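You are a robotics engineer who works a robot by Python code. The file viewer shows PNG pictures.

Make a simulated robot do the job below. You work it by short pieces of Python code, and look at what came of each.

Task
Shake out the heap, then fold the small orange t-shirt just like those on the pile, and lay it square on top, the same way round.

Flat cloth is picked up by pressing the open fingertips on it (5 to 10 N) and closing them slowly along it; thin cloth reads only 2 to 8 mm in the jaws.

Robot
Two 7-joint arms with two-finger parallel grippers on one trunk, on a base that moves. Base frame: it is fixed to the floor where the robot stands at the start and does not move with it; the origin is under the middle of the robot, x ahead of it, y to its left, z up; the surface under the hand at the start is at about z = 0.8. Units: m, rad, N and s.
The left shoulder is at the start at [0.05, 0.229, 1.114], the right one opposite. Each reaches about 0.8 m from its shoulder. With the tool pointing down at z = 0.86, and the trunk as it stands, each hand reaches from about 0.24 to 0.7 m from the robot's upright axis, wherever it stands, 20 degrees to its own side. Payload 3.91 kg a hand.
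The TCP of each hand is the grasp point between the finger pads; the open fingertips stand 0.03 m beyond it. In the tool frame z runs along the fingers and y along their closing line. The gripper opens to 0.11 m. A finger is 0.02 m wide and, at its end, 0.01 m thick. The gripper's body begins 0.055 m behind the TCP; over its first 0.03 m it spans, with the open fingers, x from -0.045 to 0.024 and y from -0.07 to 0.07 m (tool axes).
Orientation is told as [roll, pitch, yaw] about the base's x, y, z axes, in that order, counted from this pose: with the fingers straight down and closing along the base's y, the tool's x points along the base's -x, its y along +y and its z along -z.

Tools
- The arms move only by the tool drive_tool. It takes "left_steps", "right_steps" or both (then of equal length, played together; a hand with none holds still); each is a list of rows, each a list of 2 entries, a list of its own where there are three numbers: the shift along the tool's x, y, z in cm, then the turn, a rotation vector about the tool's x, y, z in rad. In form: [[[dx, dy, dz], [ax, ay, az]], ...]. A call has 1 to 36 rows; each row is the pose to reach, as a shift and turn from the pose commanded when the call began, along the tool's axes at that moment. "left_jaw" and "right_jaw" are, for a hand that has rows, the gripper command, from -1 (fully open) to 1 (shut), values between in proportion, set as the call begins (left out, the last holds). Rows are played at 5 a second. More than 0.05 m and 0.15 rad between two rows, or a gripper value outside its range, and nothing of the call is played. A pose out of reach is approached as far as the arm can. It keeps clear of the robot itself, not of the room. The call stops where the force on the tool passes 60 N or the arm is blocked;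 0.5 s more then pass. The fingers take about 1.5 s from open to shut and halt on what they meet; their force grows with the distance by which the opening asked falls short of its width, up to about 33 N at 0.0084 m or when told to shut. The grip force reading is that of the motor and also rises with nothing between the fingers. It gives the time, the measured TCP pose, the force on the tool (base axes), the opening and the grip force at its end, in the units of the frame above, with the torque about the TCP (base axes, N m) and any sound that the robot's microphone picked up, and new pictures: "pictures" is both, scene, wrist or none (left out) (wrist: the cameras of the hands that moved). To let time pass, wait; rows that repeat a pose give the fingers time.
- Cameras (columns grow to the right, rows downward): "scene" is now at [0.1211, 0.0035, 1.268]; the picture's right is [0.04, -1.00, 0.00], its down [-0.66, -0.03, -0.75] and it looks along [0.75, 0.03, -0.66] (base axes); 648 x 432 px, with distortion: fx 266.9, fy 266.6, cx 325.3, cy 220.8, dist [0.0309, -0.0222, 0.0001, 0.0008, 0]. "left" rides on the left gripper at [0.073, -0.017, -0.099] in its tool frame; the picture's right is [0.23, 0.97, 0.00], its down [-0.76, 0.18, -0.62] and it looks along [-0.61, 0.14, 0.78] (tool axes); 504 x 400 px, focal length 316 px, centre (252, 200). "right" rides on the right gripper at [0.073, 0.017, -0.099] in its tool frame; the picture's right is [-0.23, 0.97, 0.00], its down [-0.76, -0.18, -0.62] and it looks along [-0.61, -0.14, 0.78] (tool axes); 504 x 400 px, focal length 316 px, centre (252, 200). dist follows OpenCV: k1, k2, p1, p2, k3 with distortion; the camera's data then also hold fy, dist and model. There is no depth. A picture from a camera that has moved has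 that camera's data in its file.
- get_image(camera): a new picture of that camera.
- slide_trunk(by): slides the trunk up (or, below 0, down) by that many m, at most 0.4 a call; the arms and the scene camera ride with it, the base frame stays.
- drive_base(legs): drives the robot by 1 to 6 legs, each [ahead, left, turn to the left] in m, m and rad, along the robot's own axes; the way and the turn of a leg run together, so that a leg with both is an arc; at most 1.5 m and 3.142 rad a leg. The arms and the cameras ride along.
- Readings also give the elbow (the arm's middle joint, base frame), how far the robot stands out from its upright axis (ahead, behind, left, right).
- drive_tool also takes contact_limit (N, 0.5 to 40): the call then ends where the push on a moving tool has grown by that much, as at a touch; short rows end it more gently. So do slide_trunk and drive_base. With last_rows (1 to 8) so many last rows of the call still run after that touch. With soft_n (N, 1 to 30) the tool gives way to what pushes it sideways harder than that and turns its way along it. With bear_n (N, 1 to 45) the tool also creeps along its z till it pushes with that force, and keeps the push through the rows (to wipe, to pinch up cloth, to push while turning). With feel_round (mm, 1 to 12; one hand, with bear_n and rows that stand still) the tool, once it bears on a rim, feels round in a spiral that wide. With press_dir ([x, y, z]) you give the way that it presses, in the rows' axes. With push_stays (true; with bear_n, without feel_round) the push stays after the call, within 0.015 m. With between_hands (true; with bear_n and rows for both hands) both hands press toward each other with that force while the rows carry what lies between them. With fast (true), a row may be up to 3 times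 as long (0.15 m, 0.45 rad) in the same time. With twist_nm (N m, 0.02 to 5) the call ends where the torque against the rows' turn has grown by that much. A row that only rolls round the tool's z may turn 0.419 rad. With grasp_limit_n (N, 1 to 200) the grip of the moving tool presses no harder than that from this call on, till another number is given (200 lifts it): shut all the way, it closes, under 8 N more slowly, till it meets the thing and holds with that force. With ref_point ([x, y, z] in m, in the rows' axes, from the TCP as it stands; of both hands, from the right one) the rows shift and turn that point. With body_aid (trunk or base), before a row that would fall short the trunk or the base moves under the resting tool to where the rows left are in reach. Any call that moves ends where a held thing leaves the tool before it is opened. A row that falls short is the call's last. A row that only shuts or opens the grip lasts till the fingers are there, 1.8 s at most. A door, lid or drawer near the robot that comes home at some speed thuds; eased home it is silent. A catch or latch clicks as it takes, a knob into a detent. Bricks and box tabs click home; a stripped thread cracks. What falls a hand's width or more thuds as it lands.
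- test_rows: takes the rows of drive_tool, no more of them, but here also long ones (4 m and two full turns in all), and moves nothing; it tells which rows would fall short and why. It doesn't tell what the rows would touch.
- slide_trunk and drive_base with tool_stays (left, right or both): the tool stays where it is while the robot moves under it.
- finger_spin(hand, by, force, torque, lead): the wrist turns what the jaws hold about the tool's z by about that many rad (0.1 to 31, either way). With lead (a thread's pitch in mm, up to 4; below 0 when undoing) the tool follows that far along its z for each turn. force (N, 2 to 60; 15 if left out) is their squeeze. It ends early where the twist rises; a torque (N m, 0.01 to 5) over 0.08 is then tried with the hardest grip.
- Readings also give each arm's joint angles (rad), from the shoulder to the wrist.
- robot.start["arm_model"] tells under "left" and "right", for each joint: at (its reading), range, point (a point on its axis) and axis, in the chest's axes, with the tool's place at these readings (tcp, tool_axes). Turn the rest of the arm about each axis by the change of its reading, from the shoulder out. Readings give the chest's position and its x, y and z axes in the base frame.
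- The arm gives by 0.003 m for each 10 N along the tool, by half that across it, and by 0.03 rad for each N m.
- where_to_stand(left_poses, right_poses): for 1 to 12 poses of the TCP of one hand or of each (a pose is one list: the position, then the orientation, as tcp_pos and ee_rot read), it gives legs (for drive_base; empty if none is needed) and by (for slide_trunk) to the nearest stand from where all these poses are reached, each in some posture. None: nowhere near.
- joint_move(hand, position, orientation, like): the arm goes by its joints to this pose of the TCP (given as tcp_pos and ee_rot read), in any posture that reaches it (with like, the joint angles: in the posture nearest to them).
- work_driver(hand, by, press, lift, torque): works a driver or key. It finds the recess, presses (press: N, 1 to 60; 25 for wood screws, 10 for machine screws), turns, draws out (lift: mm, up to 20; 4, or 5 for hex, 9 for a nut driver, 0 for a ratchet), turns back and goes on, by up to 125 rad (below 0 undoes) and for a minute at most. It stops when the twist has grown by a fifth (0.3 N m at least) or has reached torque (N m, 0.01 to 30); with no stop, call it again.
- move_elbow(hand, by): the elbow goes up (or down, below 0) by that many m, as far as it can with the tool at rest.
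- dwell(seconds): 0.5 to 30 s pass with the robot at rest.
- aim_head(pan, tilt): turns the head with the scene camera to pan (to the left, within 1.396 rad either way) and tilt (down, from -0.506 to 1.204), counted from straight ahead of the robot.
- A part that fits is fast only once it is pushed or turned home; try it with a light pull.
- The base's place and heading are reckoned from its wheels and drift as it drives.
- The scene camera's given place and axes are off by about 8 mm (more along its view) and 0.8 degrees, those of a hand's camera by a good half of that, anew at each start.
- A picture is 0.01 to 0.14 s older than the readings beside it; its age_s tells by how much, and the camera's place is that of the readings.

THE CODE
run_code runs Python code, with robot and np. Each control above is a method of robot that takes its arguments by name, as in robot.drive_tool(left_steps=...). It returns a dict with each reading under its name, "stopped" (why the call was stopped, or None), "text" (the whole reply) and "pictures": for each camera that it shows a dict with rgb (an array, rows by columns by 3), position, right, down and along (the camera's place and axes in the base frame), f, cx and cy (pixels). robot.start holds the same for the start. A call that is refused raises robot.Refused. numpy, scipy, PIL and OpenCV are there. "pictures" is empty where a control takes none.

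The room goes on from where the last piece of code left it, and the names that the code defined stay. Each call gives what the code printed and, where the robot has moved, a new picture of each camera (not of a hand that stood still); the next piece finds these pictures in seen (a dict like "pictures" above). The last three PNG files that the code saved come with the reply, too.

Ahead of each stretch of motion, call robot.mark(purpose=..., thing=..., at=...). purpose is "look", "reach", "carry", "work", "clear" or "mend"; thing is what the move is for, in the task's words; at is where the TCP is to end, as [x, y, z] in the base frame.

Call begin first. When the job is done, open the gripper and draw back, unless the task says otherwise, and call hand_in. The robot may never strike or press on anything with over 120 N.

Request:
begin()

```text
The code runs in /workdir/runs/start0.
t: 0.0
left_tcp_pos: [0.3954, 0.2283, 1.073]
left_ee_rot: [-0.003, 0.0, -0.004]
left_ft_force: [0.0, 0.0, 0.0]
left_ft_torque: [0.0, 0.0, 0.0]
left_gripper_width: 0.11
left_finger_force: 0.1
left_joint angles: [2.115, 0.944, -1.742, 1.948, 1.967, -1.705, 1.0]
left_elbow: [0.2209, 0.4691, 1.214]
right_tcp_pos: [0.4845, -0.1743, 1.075]
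right_ee_rot: [0.007, -0.005, 0.002]
right_ft_force: [0.0, 0.0, 0.0]
right_ft_torque: [0.0, 0.0, 0.0]
right_gripper_width: 0.11
right_finger_force: 0.0
right_joint angles: [1.984, 0.644, -1.684, 1.559, -1.241, 1.703, -2.225]
right_elbow: [0.2891, -0.399, 1.217]
trunk travel left (down, up): [-0.334, 0.169]
robot x, y, heading: [0.0011, -0.002, 0.002]
stands out: [0.53, 0.3, 0.54, 0.47]
chest position: [-0.0, -0.0001, 1.1143]
chest axes: [[1.0, 0.0, 0.0], [0.0, 1.0, 0.0], [0.0, 0.0, 1.0]]
head pan, tilt: [0.038, 0.723]
at 0 s; pictures: scene, right, left
```

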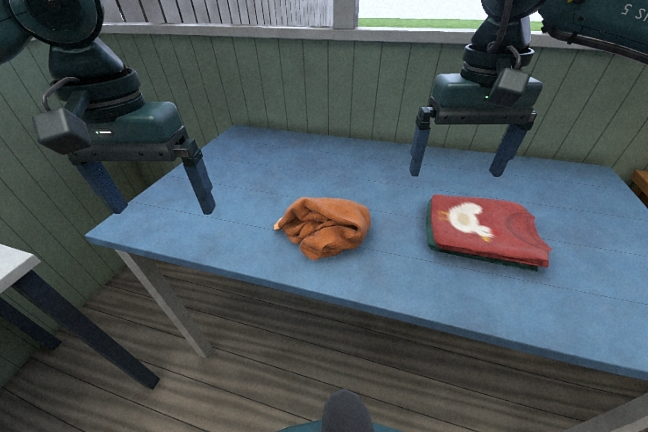

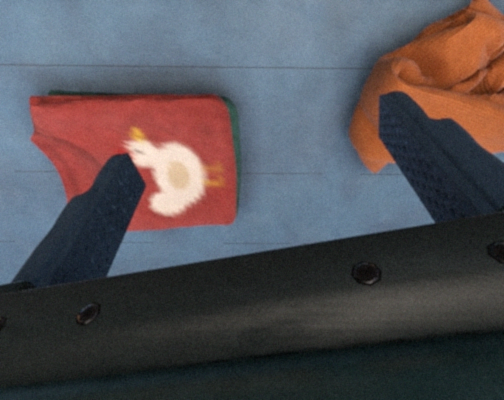

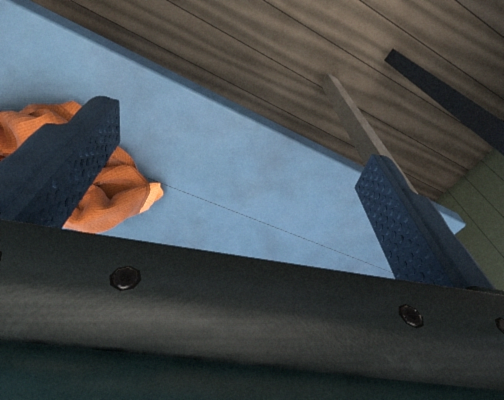

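```python
import numpy as np, cv2, json
from PIL import Image
print(robot.start.keys())
for k,v in robot.start['pictures'].items():
    print(k,{a:(b if a!='rgb' else b.shape) for a,b in v.items()})
print(robot.start['arm_model'])
def save(img,name,box=None,s=3):
    im=Image.fromarray(img)
    if box: im=im.crop(box)
    im=im.resize((int(im.width*s),int(im.height*s)),Image.LANCZOS); im.save(name)
P=robot.start['pictures']
save(P['scene']['rgb'],'a.png',(400,170,580,290),7)
save(P['scene']['rgb'],'b.png',(250,170,400,290),7)
save(P['right']['rgb'],'c.png',(0,50,280,260),4)
```

```text
dict_keys(['stopped', 'text', 't', 'left_tcp_pos', 'left_ee_rot', 'left_ft_force', 'left_ft_torque', 'left_gripper_width', 'left_finger_force', 'left_joint angles', 'left_elbow', 'right_tcp_pos', 'right_ee_rot', 'right_ft_force', 'right_ft_torque', 'right_gripper_width', 'right_finger_force', 'right_joint angles', 'right_elbow', 'trunk travel left (down, up)', 'robot x, y, heading', 'stands out', 'chest position', 'chest axes', 'head pan, tilt', 'pictures', 'arm_model'])
scene {'position': array([0.1211, 0.0035, 1.268 ]), 'right': array([ 0.038 , -0.9993,  0.    ]), 'down': array([-0.6613, -0.0251, -0.7497]), 'along': array([ 0.7492,  0.0285, -0.6617]), 'f': 266.9, 'cx': 325.3, 'cy': 220.8, 'fy': 266.6, 'dist': array([ 0.0309, -0.0222,  0.0001,  0.0008,  0.    ]), 'model': 'radial', 'age_s': 0.045, 'rgb': (432, 648, 3)}
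right {'position': array([ 0.4115, -0.1578,  1.175 ]), 'right': array([0.2238, 0.9746, 0.0084]), 'down': array([ 0.7588, -0.1796,  0.626 ]), 'along': array([ 0.6117, -0.1337, -0.7797]), 'f': 315.6, 'cx': 252.0, 'cy': 200.0, 'age_s': 0.038, 'rgb': (400, 504, 3)}
left {'position': array([0.3228, 0.2113, 1.1722]), 'right': array([-0.2254,  0.9742, -0.0043]), 'down': array([0.761 , 0.1788, 0.6237]), 'along': array([ 0.6084,  0.1373, -0.7817]), 'f': 315.6, 'cx': 252.0, 'cy': 200.0, 'age_s': 0.028, 'rgb': (400, 504, 3)}
{'left': {'at': [2.11604, 0.9444, -1.74184, 1.94849, 1.96768, -1.70536, 1.00095], 'range': [[-1.15192, 2.96706], [-0.40143, 2.56563], [-2.56563, 2.56563], [0.03491, 2.51327], [-2.86234, 2.86234], [-2.00713, 2.00713], [-3.00197, 3.00197]], 'point': [[0.05, 0.1646, 0.0], [0.05, 0.229, 0.0], [0.0966, 0.3043, 0.0283], [0.2208, 0.4686, 0.0996], [0.2868, 0.3992, 0.1205], [0.3953, 0.2287, 0.1485], [0.3953, 0.2285, 0.0935]], 'axis': [[0.0, -1.0, 0.0], [-0.5186, 0.0, 0.855], [-0.5012, -0.8102, -0.304], [0.3932, 0.0997, -0.914], [-0.5317, 0.8357, -0.1375], [-0.8438, -0.5366, 0.0014], [-0.0007, 0.0037, 1.0]], 'slides': [False, False, False, False, False, False, False], 'tcp': [0.3954, 0.228, -0.0415], 'tool_axes': [[-1.0, 0.0035, -0.0007], [0.0035, 1.0, -0.0037], [0.0007, -0.0037, -1.0]]}, 'right': {'at': [1.98374, 0.6449, -1.68354, 1.55858, -1.24163, 1.70274, -2.22477], 'range': [[-1.15192, 2.96706], [-0.40143, 2.56563], [-2.56563, 2.56563], [0.03491, 2.51327], [-2.86234, 2.86234], [-2.00713, 2.00713], [-3.00197, 3.00197]], 'point': [[0.05, -0.1646, 0.0], [0.05, -0.229, 0.0], [0.1181, -0.2849, 0.0298], [0.2888, -0.3994, 0.1022], [0.361, -0.3361, 0.122], [0.4836, -0.1756, 0.1507], [0.4838, -0.1752, 0.0957]], 'axis': [[0.0, -1.0, 0.0], [0.4013, 0.0, -0.9159], [0.732, -0.6011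, 0.3207], [-0.3368, 0.0899, 0.9373], [0.6011, 0.7867, 0.1406], [-0.7947, 0.607, 0.0011], [0.0046, 0.0079, -1.0]], 'slides': [False, False, False, False, False, False, False], 'tcp': [0.4845, -0.1741, -0.0393], 'tool_axes': [[-1.0, -0.0017, -0.0047], [-0.0018, 1.0, 0.0078], [0.0046, 0.0079, -1.0]]}}
at 0 s; pictures: a.png, b.png, c.png
```

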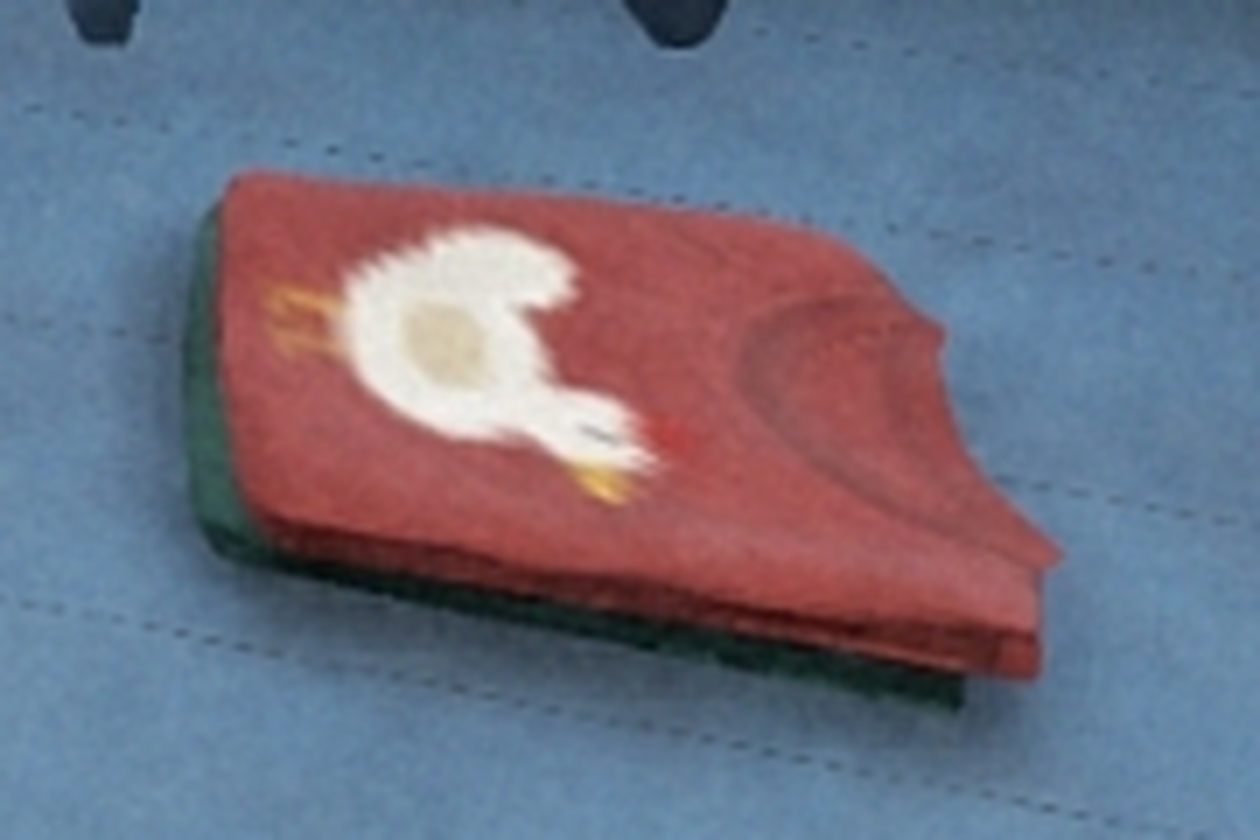

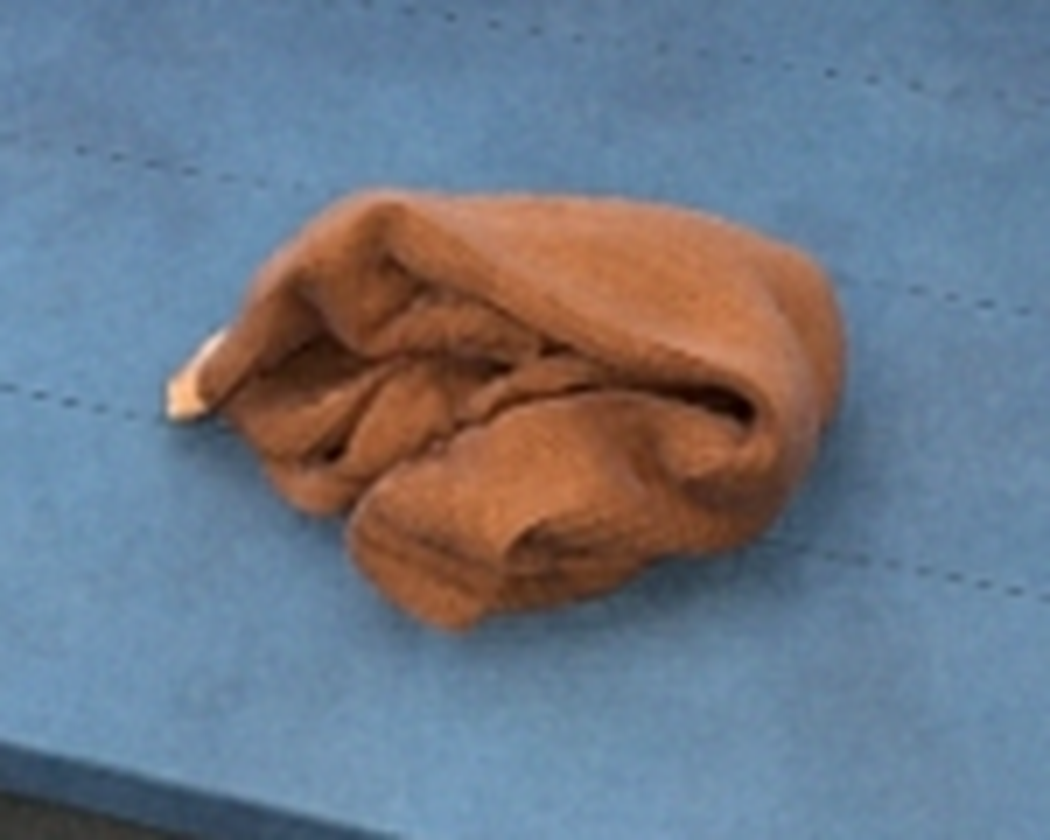

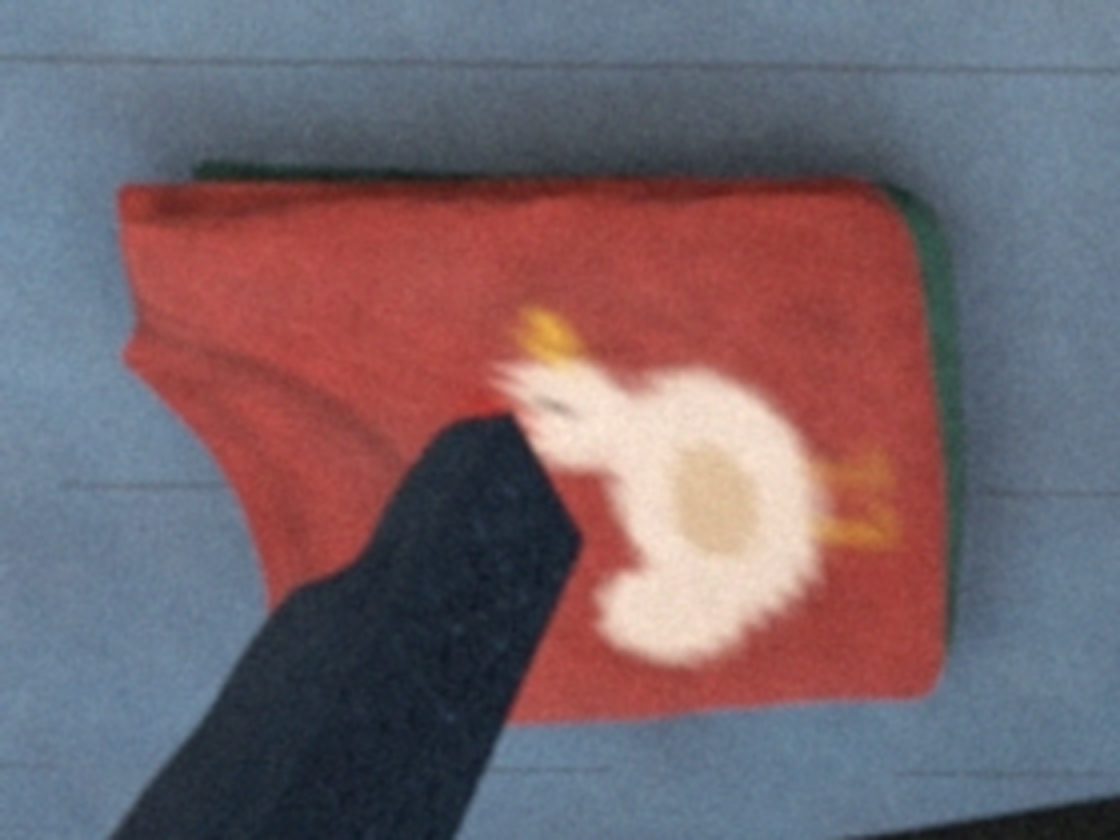

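```python
from scipy.spatial.transform import Rotation as Rot
def proj(cam,pts):
    pts=np.asarray(pts,float); d=pts-cam['position']
    x=d@cam['right']; y=d@cam['down']; z=d@cam['along']
    z=np.where(z>1e-3,z,np.nan)
    x=x/z;y=y/z
    if 'dist' in cam and cam['dist'] is not None:
        k1,k2,p1,p2,k3=cam['dist']; r2=x*x+y*y; f=1+k1*r2+k2*r2**2+k3*r2**3
        f=np.where(r2<3.2,f,np.nan)
        x,y=x*f+2*p1*x*y+p2*(r2+2*x*x), y*f+p1*(r2+2*y*y)+2*p2*x*y
    return np.stack([cam['f']*x+cam['cx'],cam.get('fy',cam['f'])*y+cam['cy']],-1)
def ray(cam,u,v):
    K=np.array([[cam['f'],0,cam['cx']],[0,cam.get('fy',cam['f']),cam['cy']],[0,0,1.]])
    dist=cam.get('dist',None)
    p=cv2.undistortPoints(np.array([[[u,v]]],float),K,None if dist is None else np.array(dist,float))[0,0]
    d=p[0]*cam['right']+p[1]*cam['down']+cam['along']; return d/np.linalg.norm(d)
def hit(cam,u,v,z=0.8):
    d=ray(cam,u,v); return cam['position']+d*(z-cam['position'][2])/d[2]
def tri(obs):
    A=np.zeros((3,3));b=np.zeros(3)
    for cam,u,v in obs:
        d=ray(cam,u,v);M=np.eye(3)-np.outer(d,d);A+=M;b+=M@cam['position']
    p=np.linalg.solve(A,b)
    return p,[float(np.linalg.norm(np.cross(p-c['position'],ray(c,u,v)))) for c,u,v in obs]
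def ortho(cam,name,xr=(0.3,1.0),yr=(-0.6,0.5),z=0.8,res=0.001,grid=0.05,gain=1.0,marks=None):
    xs=np.arange(xr[1],xr[0],-res); ys=np.arange(yr[1],yr[0],-res)
    X,Y=np.meshgrid(xs,ys,indexing='ij')
    uv=proj(cam,np.stack([X,Y,np.full_like(X,z)],-1)); uv=np.nan_to_num(uv,nan=-100).astype(np.float32)
    im=cv2.remap(cam['rgb'],uv[...,0],uv[...,1],cv2.INTER_CUBIC)
    im=np.clip(im.astype(float)*gain,0,255).astype(np.uint8)
    raw=im.copy()
    if grid:
        ov=im.copy()
        for x in np.arange(np.ceil(xr[0]/grid)*grid,xr[1],grid):
            r=int(round((xr[1]-x)/res)); cv2.line(ov,(0,r),(im.shape[1],r),(255,255,255),1)
        for y in np.arange(np.ceil(yr[0]/grid)*grid,yr[1],grid):
            c=int(round((yr[1]-y)/res)); cv2.line(ov,(c,0),(c,im.shape[0]),(255,255,255),1)
        im=cv2.addWeighted(ov,0.25,im,0.75,0)
        for x in np.arange(np.ceil(xr[0]/grid)*grid,xr[1],grid):
            r=int(round((xr[1]-x)/res)); cv2.putText(im,'%.2f'%x,(2,r-2),0,0.4,(255,255,0),1)
        for y in np.arange(np.ceil(yr[0]/grid)*grid,yr[1],grid):
            c=int(round((yr[1]-y)/res)); cv2.putText(im,'%.2f'%y,(c+2,12),0,0.4,(255,255,0),1)
    if marks is not None:
        for m in marks:
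            cv2.drawMarker(im,(int((yr[1]-m[1])/res),int((xr[1]-m[0])/res)),(0,255,0),cv2.MARKER_CROSS,12,1)
    if name: Image.fromarray(im).save(name)
    return raw
ortho(P['scene'],'a.png',(0.2,1.3),(-0.9,0.7),res=0.00125,grid=0.1)
ortho(P['right'],'b.png',(0.35,0.85),(-0.5,0.2),res=0.0007)
ortho(P['scene'],'c.png',(0.35,0.85),(-0.5,0.2),res=0.0007)
print(tri([(P['scene'],275,229),(P['left'],163,192)]))
print(tri([(P['scene'],85,235),(P['left'],466,224)]))
print(tri([(P['scene'],400+962/7,170+708/7),(P['right'],197/4,50+163/4)]))
print(tri([(P['scene'],400+1060/7,170+555/7),(P['right'],125/4,50+352/4)]))
print(tri([(P['scene'],400+445/7,170+345/7),(P['right'],712/4,50+498/4)]))
```

```text
(array([0.61618727, 0.14852002, 0.80572254]), [0.005738722699460525, 0.005738722699460549])
(array([0.59867405, 0.64809833, 0.77591083]), [0.000488050734649967, 0.0004880507346498445])
(array([ 0.48139112, -0.40713025,  0.82701984]), [0.006099927743685709, 0.006099927743685573])
(array([ 0.52010333, -0.44406778,  0.85076793]), [0.006261883755353083, 0.006261883755353177])
(array([ 0.59497322, -0.29003914,  0.86583437]), [0.0034013271153072394, 0.0034013271153072355])
at 0 s; pictures: a.png, b.png, c.png
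```

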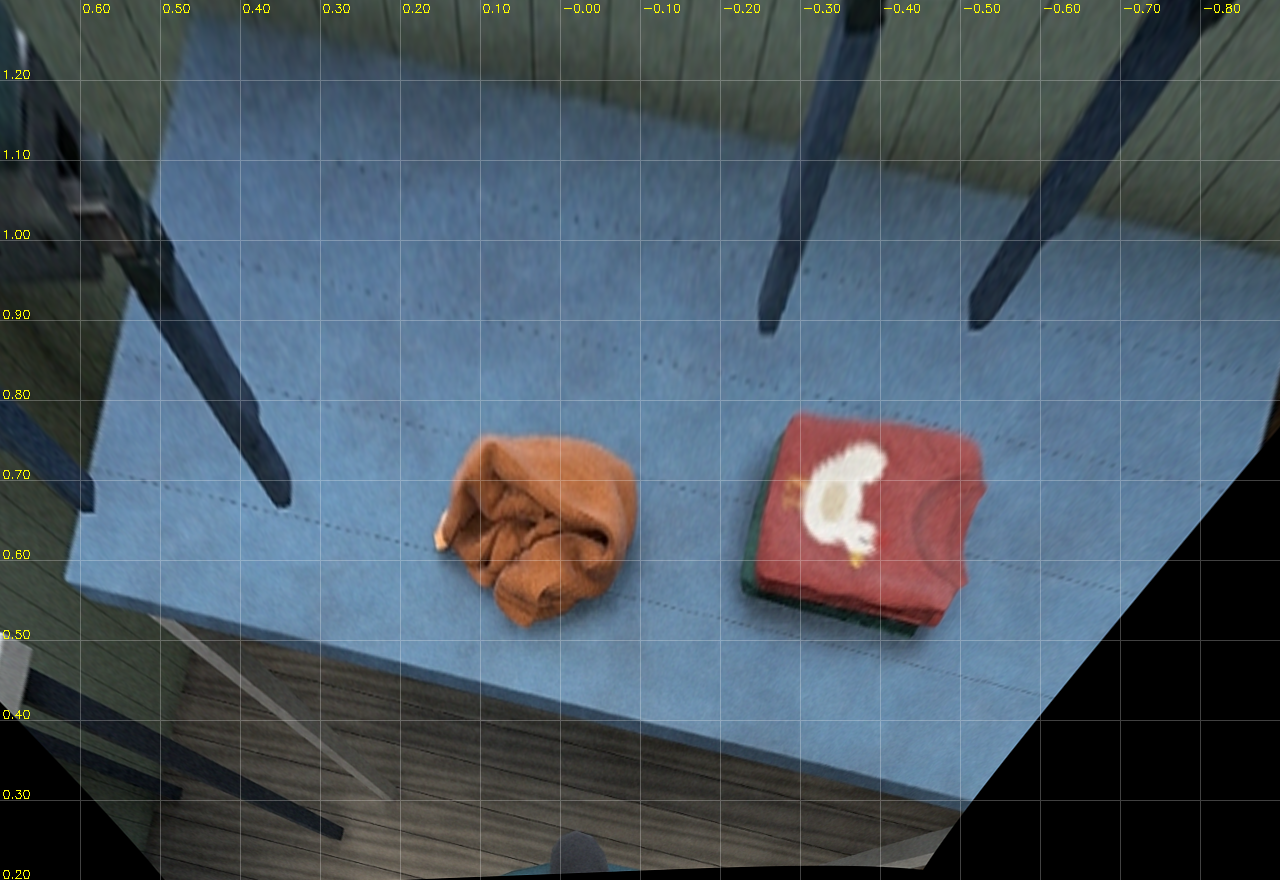

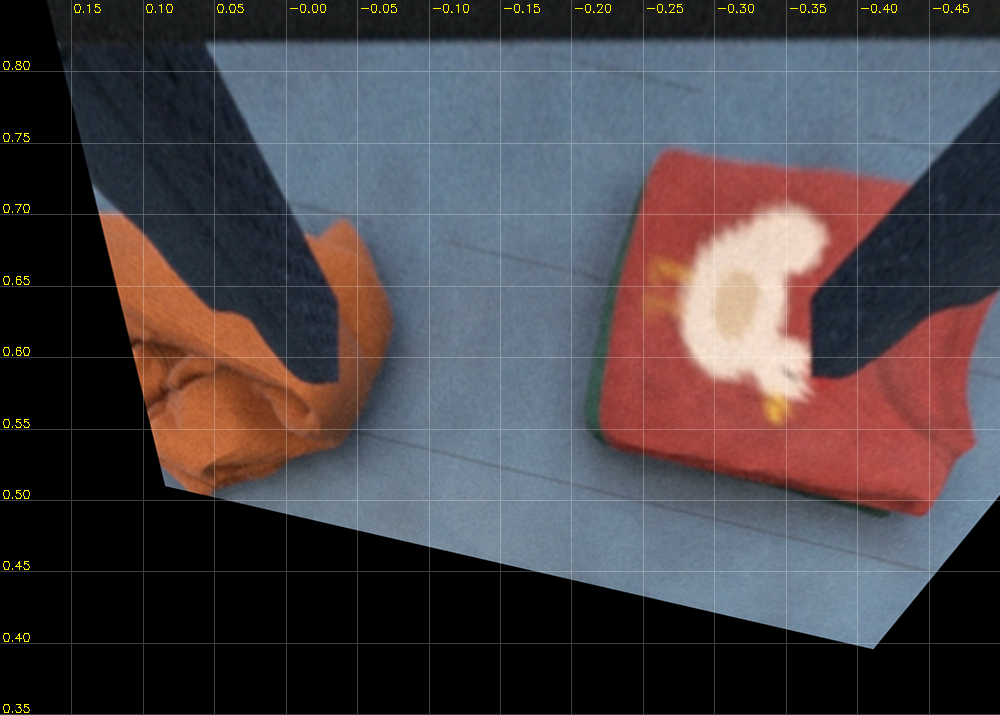

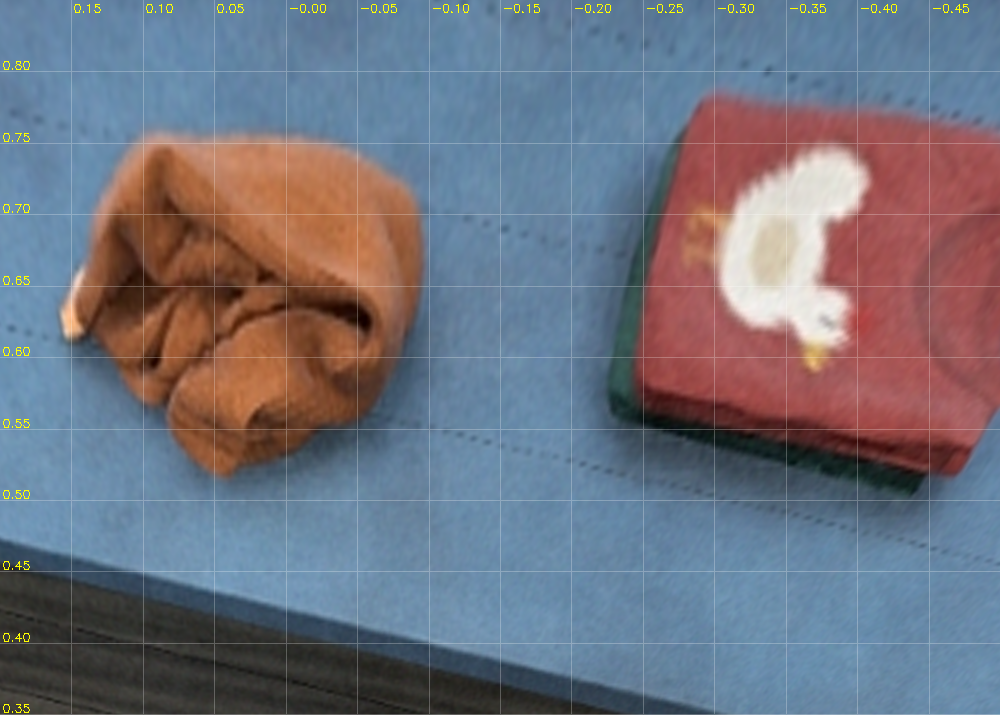

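```python
def avg(cam,n=8):
    ims=[]
    for i in range(n):
        r=robot.get_image(camera=cam); c=r['pictures'][cam]; ims.append(c['rgb'].astype(float))
    c=dict(c); c['rgb']=np.mean(ims,0).round().astype(np.uint8); return c
S0=avg('scene',10); R0=avg('right',8); L0=avg('left',8)
def enh(img,g=0.7):
    return (255*(img/255.)**g).astype(np.uint8)
save(enh(S0['rgb']),'a.png',(415,185,565,280),9)
save(enh(S0['rgb']),'b.png',(265,185,380,270),10)
a=Image.fromarray(enh(L0['rgb'])).crop((0,80,180,250)).resize((720,680),Image.LANCZOS).rotate(180)
b=Image.fromarray(enh(R0['rgb'])).crop((334,0,504,170)).resize((680,680),Image.LANCZOS).rotate(180)
im=Image.new('RGB',(1400,680)); im.paste(a,(0,0)); im.paste(b,(720,0)); im.save('c.png')
print(robot.get_image(camera='scene')['text'])
```

```text
taken
at 0 s; pictures: a.png, b.png, c.png
```

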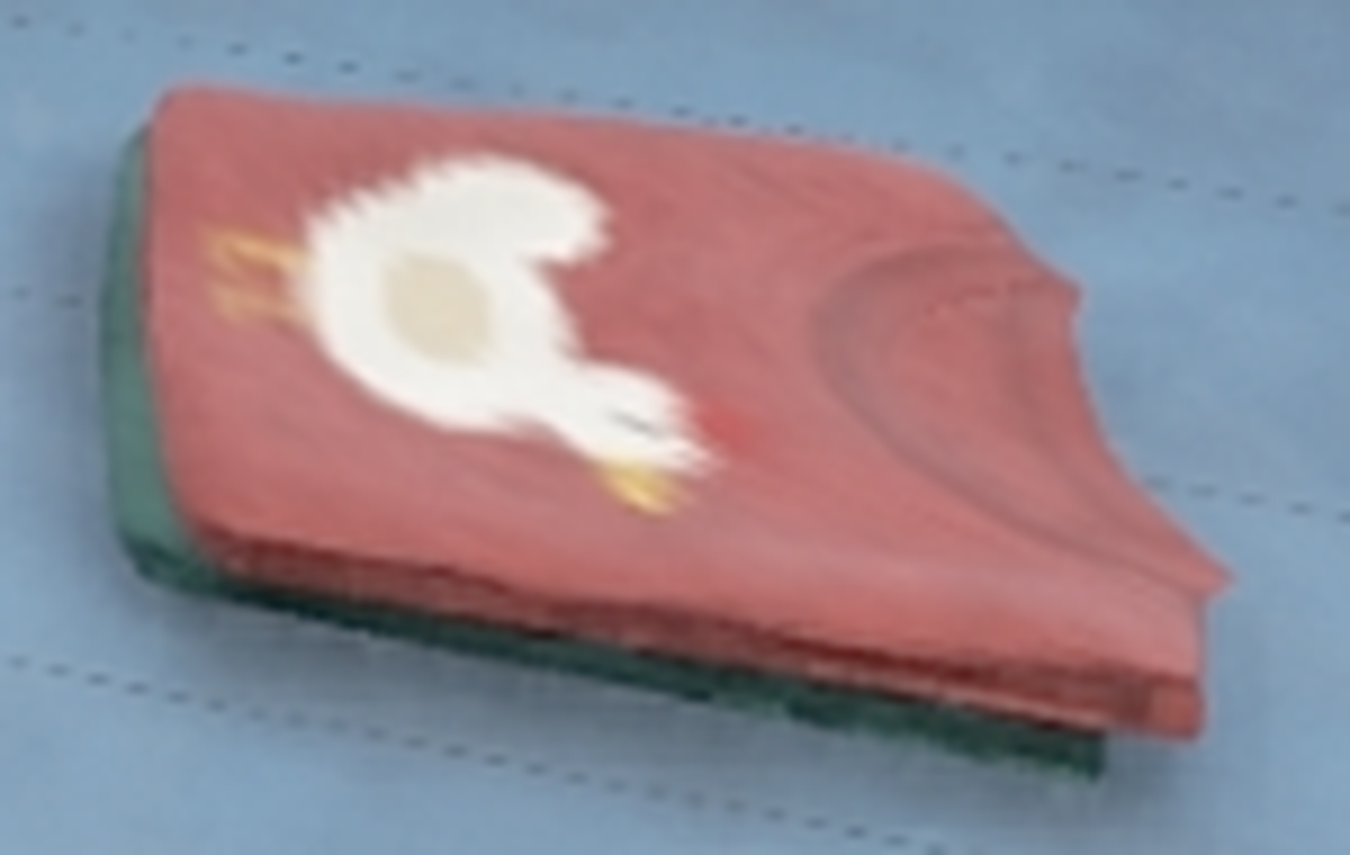

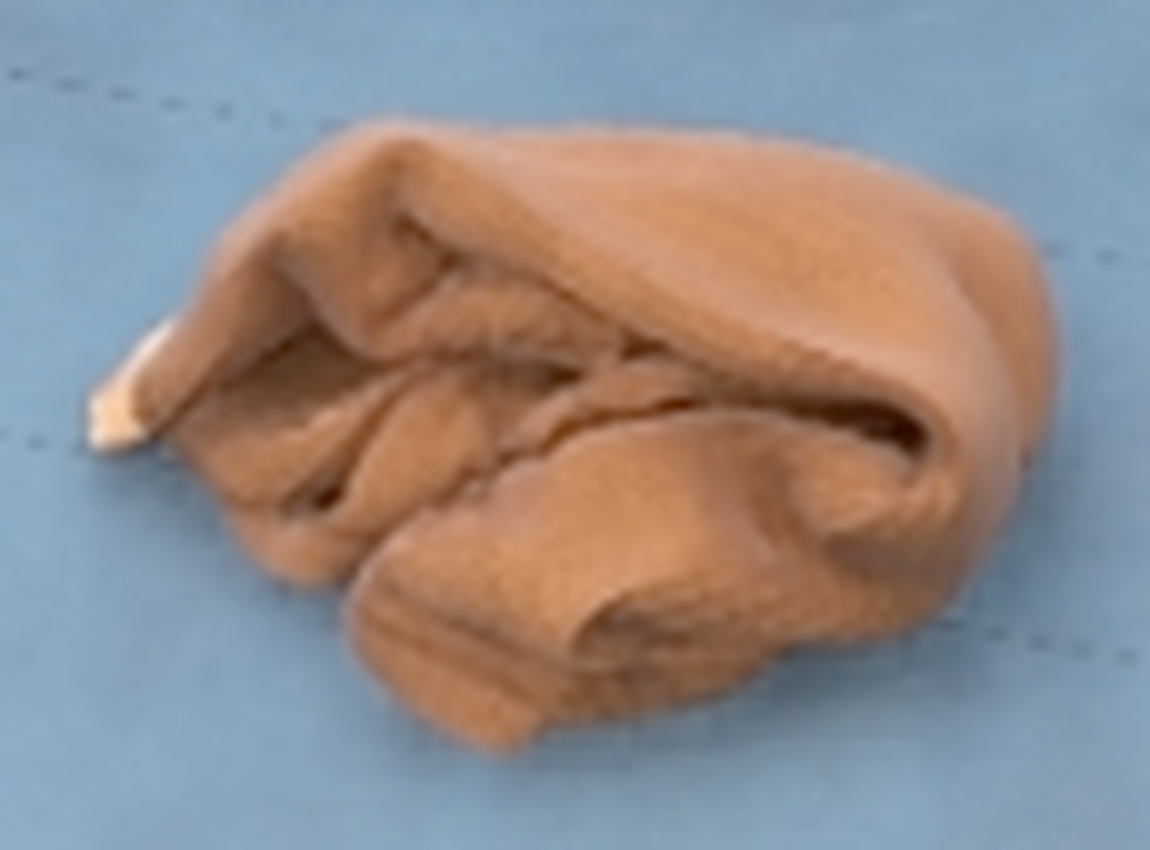

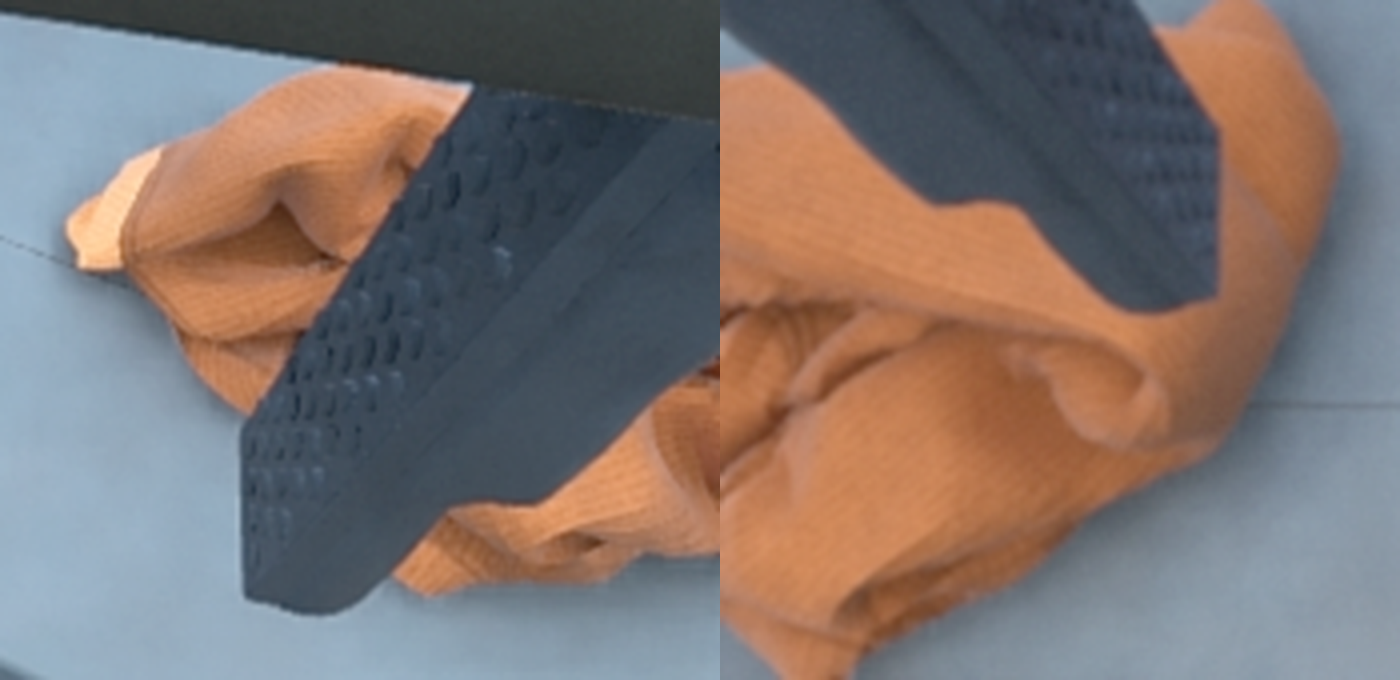

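```python
save(enh(S0['rgb']),'a.png',None,2)
g=S0['rgb'].astype(float)
# table front edge (top)
pts=[]
for u in range(100,640,20):
    v0=235+(u-85)*(365-235)/(648-85)
    vs=np.arange(int(v0)-10,int(v0)+14)
    col=g[vs,u-1:u+2,2].mean(1); d=np.diff(col); i=np.argmin(d[:]); 
    # first strong drop
    idx=np.where(d<d.min()*0.5)[0][0]
    while idx+1<len(d) and d[idx+1]<d[idx]: idx+=1
    pts.append(hit(S0,u,vs[idx]+0.5))
pts=np.array(pts); k=np.polyfit(pts[:,1],pts[:,0],1); print(k,np.degrees(np.arctan(k[0])),np.abs(np.polyval(k,pts[:,1])-pts[:,0]).round(3))
for n,(u,v,z) in dict(wall1=(62,330,0),wall2=(125,268,0),legblue=(204,356,0),legwhite=(153,386,0),white=(38,258,0.8),farL=(232,125,0.8),farR=(611,167,0.8),nearL=(85,235,0.8)).items(): print(n,hit(S0,u,v,z).round(3))
```

```text
[0.24193863 0.42448137] 13.600712802040741 [0.001 0.001 0.001 0.001 0.    0.    0.001 0.001 0.001 0.001 0.    0.
 0.    0.    0.    0.    0.    0.    0.    0.    0.001 0.001 0.001 0.001
 0.    0.001 0.   ]
wall1 [0.701 1.315 0.   ]
wall2 [1.088 1.231 0.   ]
legblue [0.609 0.573 0.   ]
legwhite [0.482 0.741 0.   ]
white [0.498 0.674 0.8  ]
farL [1.277 0.461 0.8  ]
farR [ 0.965 -0.937  0.8  ]
nearL [0.575 0.617 0.8  ]
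at 0 s; pictures: a.png
```

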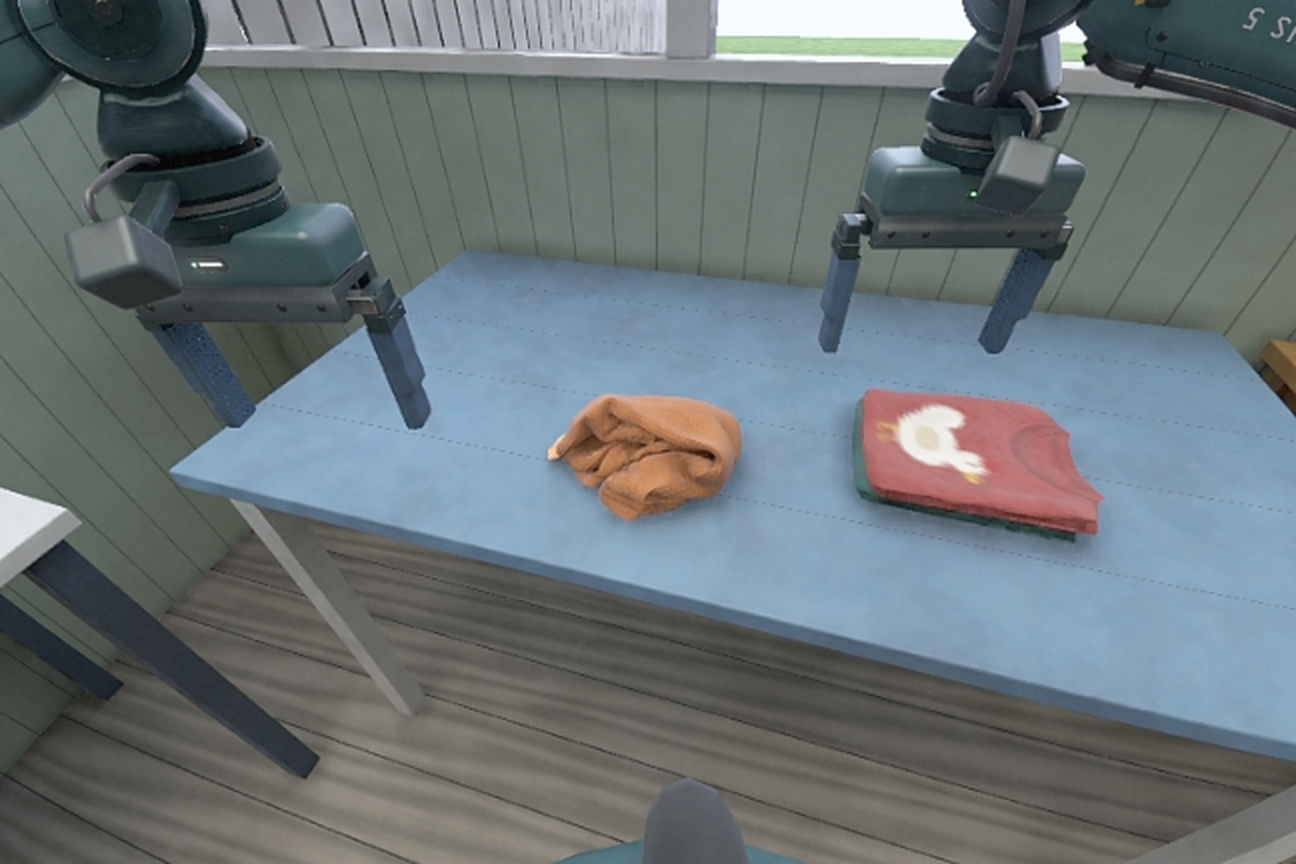

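```python
robot.mark(purpose="look",thing="free room left of the table",at=[0.395,0.228,1.073])
r=robot.aim_head(pan=1.0,tilt=0.6); print(r['text'])
```

```text
t: 1.6
left_tcp_pos: [0.3954, 0.2283, 1.073]
left_ee_rot: [-0.003, 0.0, -0.004]
left_ft_force: [-0.1, 0.1, -0.2]
left_ft_torque: [-0.01, 0.0, 0.0]
left_gripper_width: 0.11
left_finger_force: 0.1
left_joint angles: [2.115, 0.944, -1.742, 1.948, 1.967, -1.705, 1.0]
left_elbow: [0.2209, 0.4691, 1.214]
right_tcp_pos: [0.4845, -0.1742, 1.075]
right_ee_rot: [0.007, -0.005, 0.002]
right_ft_force: [0.0, 0.0, 0.0]
right_ft_torque: [0.0, 0.0, 0.0]
right_gripper_width: 0.11
right_finger_force: 0.1
right_joint angles: [1.984, 0.644, -1.684, 1.559, -1.241, 1.703, -2.225]
right_elbow: [0.2891, -0.399, 1.217]
trunk travel left (down, up): [-0.334, 0.169]
robot x, y, heading: [0.0011, -0.002, 0.002]
stands out: [0.53, 0.3, 0.54, 0.47]
chest position: [-0.0, -0.0001, 1.1143]
chest axes: [[1.0, 0.0, 0.0], [0.0, 1.0, 0.0], [0.0, 0.0, 1.0]]
head pan, tilt: [0.998, 0.6]
at 2 s; pictures: scene
```

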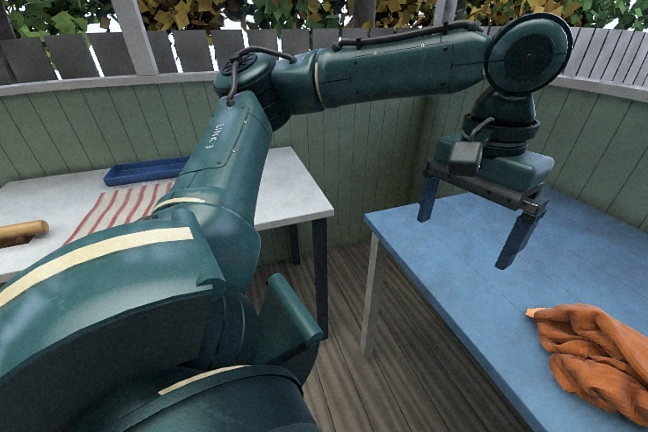

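```python
c=seen['scene']
print([hit(c,u,v,0.8).round(3) for u,v in [(333,211),(255,226),(0,276),(291,147)]])
th=-0.2374-0.002
D=np.array([0.175-0.001,0.195+0.002])
V=np.array([[np.sin(th)/th,-(1-np.cos(th))/th],[(1-np.cos(th))/th,np.sin(th)/th]])
al=np.linalg.solve(V,D); print(al)
robot.mark(purpose="reach",thing="heap (orange t-shirt)",at=[0.61,0.32,1.073])
r=robot.aim_head(pan=0.0,tilt=0.95)
r=robot.drive_base(legs=[[float(al[0]),float(al[1]),th]]); print(r['text']); LAST=r
```

```text
[array([0.514, 0.705, 0.8  ]), array([0.263, 0.764, 0.8  ]), array([-0.341,  0.902,  0.8  ]), array([0.684, 1.352, 0.8  ])]
[0.14958728 0.21688602]
t: 5.9
left_tcp_pos: [0.6151, 0.3235, 1.0733]
left_ee_rot: [-0.003, 0.0, -0.237]
left_ft_force: [0.1, 0.1, -0.2]
left_ft_torque: [-0.02, 0.03, 0.01]
left_gripper_width: 0.11
left_finger_force: 0.0
left_joint angles: [2.115, 0.944, -1.742, 1.948, 1.969, -1.705, 1.0]
left_elbow: [0.5021, 0.598, 1.2139]
right_tcp_pos: [0.6085, -0.0882, 1.075]
right_ee_rot: [0.009, -0.005, -0.232]
right_ft_force: [-0.2, -0.2, 0.1]
right_ft_torque: [0.02, -0.02, 0.0]
right_gripper_width: 0.11
right_finger_force: 0.1
right_joint angles: [1.984, 0.644, -1.684, 1.559, -1.241, 1.703, -2.225]
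right_elbow: [0.3659, -0.262, 1.217]
trunk travel left (down, up): [-0.334, 0.169]
robot x, y, heading: [0.1815, 0.1942, -0.232]
stands out: [0.53, 0.3, 0.53, 0.47]
chest position: [0.1776, 0.1938, 1.1146]
chest axes: [[0.9726, -0.2323, 0.0003], [0.2323, 0.9726, 0.0006], [-0.0004, -0.0005, 1.0]]
head pan, tilt: [-0.002, 0.949]
at 6 s; pictures: scene, right, left
```

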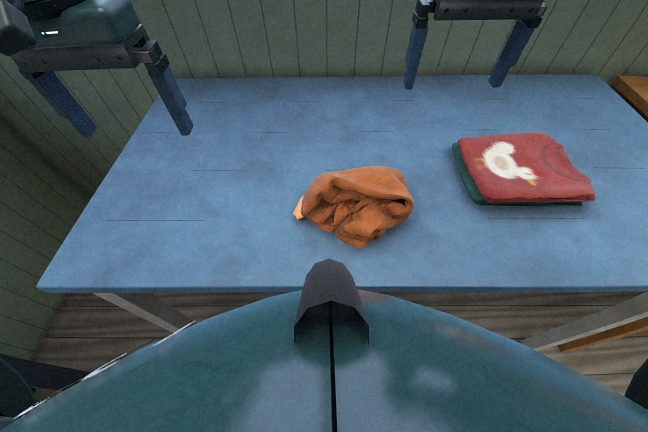

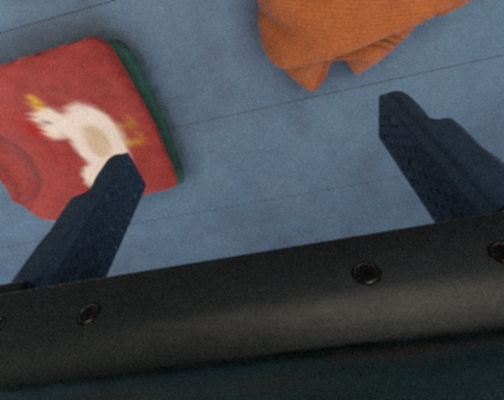

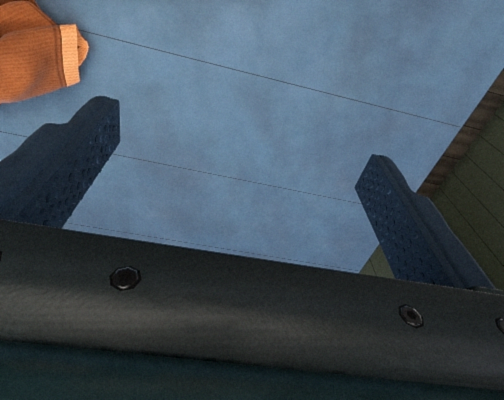

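```python
TH=-0.2345; O=np.array([0.1776,0.1938,0.0])
RW=Rot.from_euler('z',TH).as_matrix()
def toW(p): return RW.T@(np.asarray(p,float)-O)
def toB(p): return RW@np.asarray(p,float)+O
def camW(c):
    c=dict(c); c['position']=toW(c['position'])
    for k in('right','down','along'): c[k]=RW.T@np.asarray(c[k])
    return c
def look(cam,n=6): return camW(avg(cam,n))
S1=look('scene',8);R1=look('right');L1=look('left')
print(S1['position'],S1['along'])
save(enh(S1['rgb']),'a.png',(280,155,425,255),9)
ortho(L1,'b1.png',(0.3,0.65),(-0.25,0.15),z=0.82,res=0.0006,gain=1.2)
ortho(R1,'b2.png',(0.3,0.65),(-0.25,0.15),z=0.82,res=0.0006,gain=1.2)
def cat(names,out):
    ims=[Image.open(n) for n in names]; im=Image.new('RGB',(sum(i.width for i in ims),max(i.height for i in ims))); x=0
    for i in ims: im.paste(i,(x,0)); x+=i.width
    im.save(out)
    import os
    for n in names: os.remove(n)
cat(['b1.png','b2.png'],'b.png')
ortho(S1,'c.png',(0.22,0.85),(-0.72,0.55),z=0.8,res=0.001,gain=1.2)
```

```text
[ 1.08028077e-01 -3.07364866e-04  1.24860000e+00] [ 5.81872777e-01 -2.03532717e-04 -8.13300000e-01]
at 6 s; pictures: a.png, b.png, c.png
```

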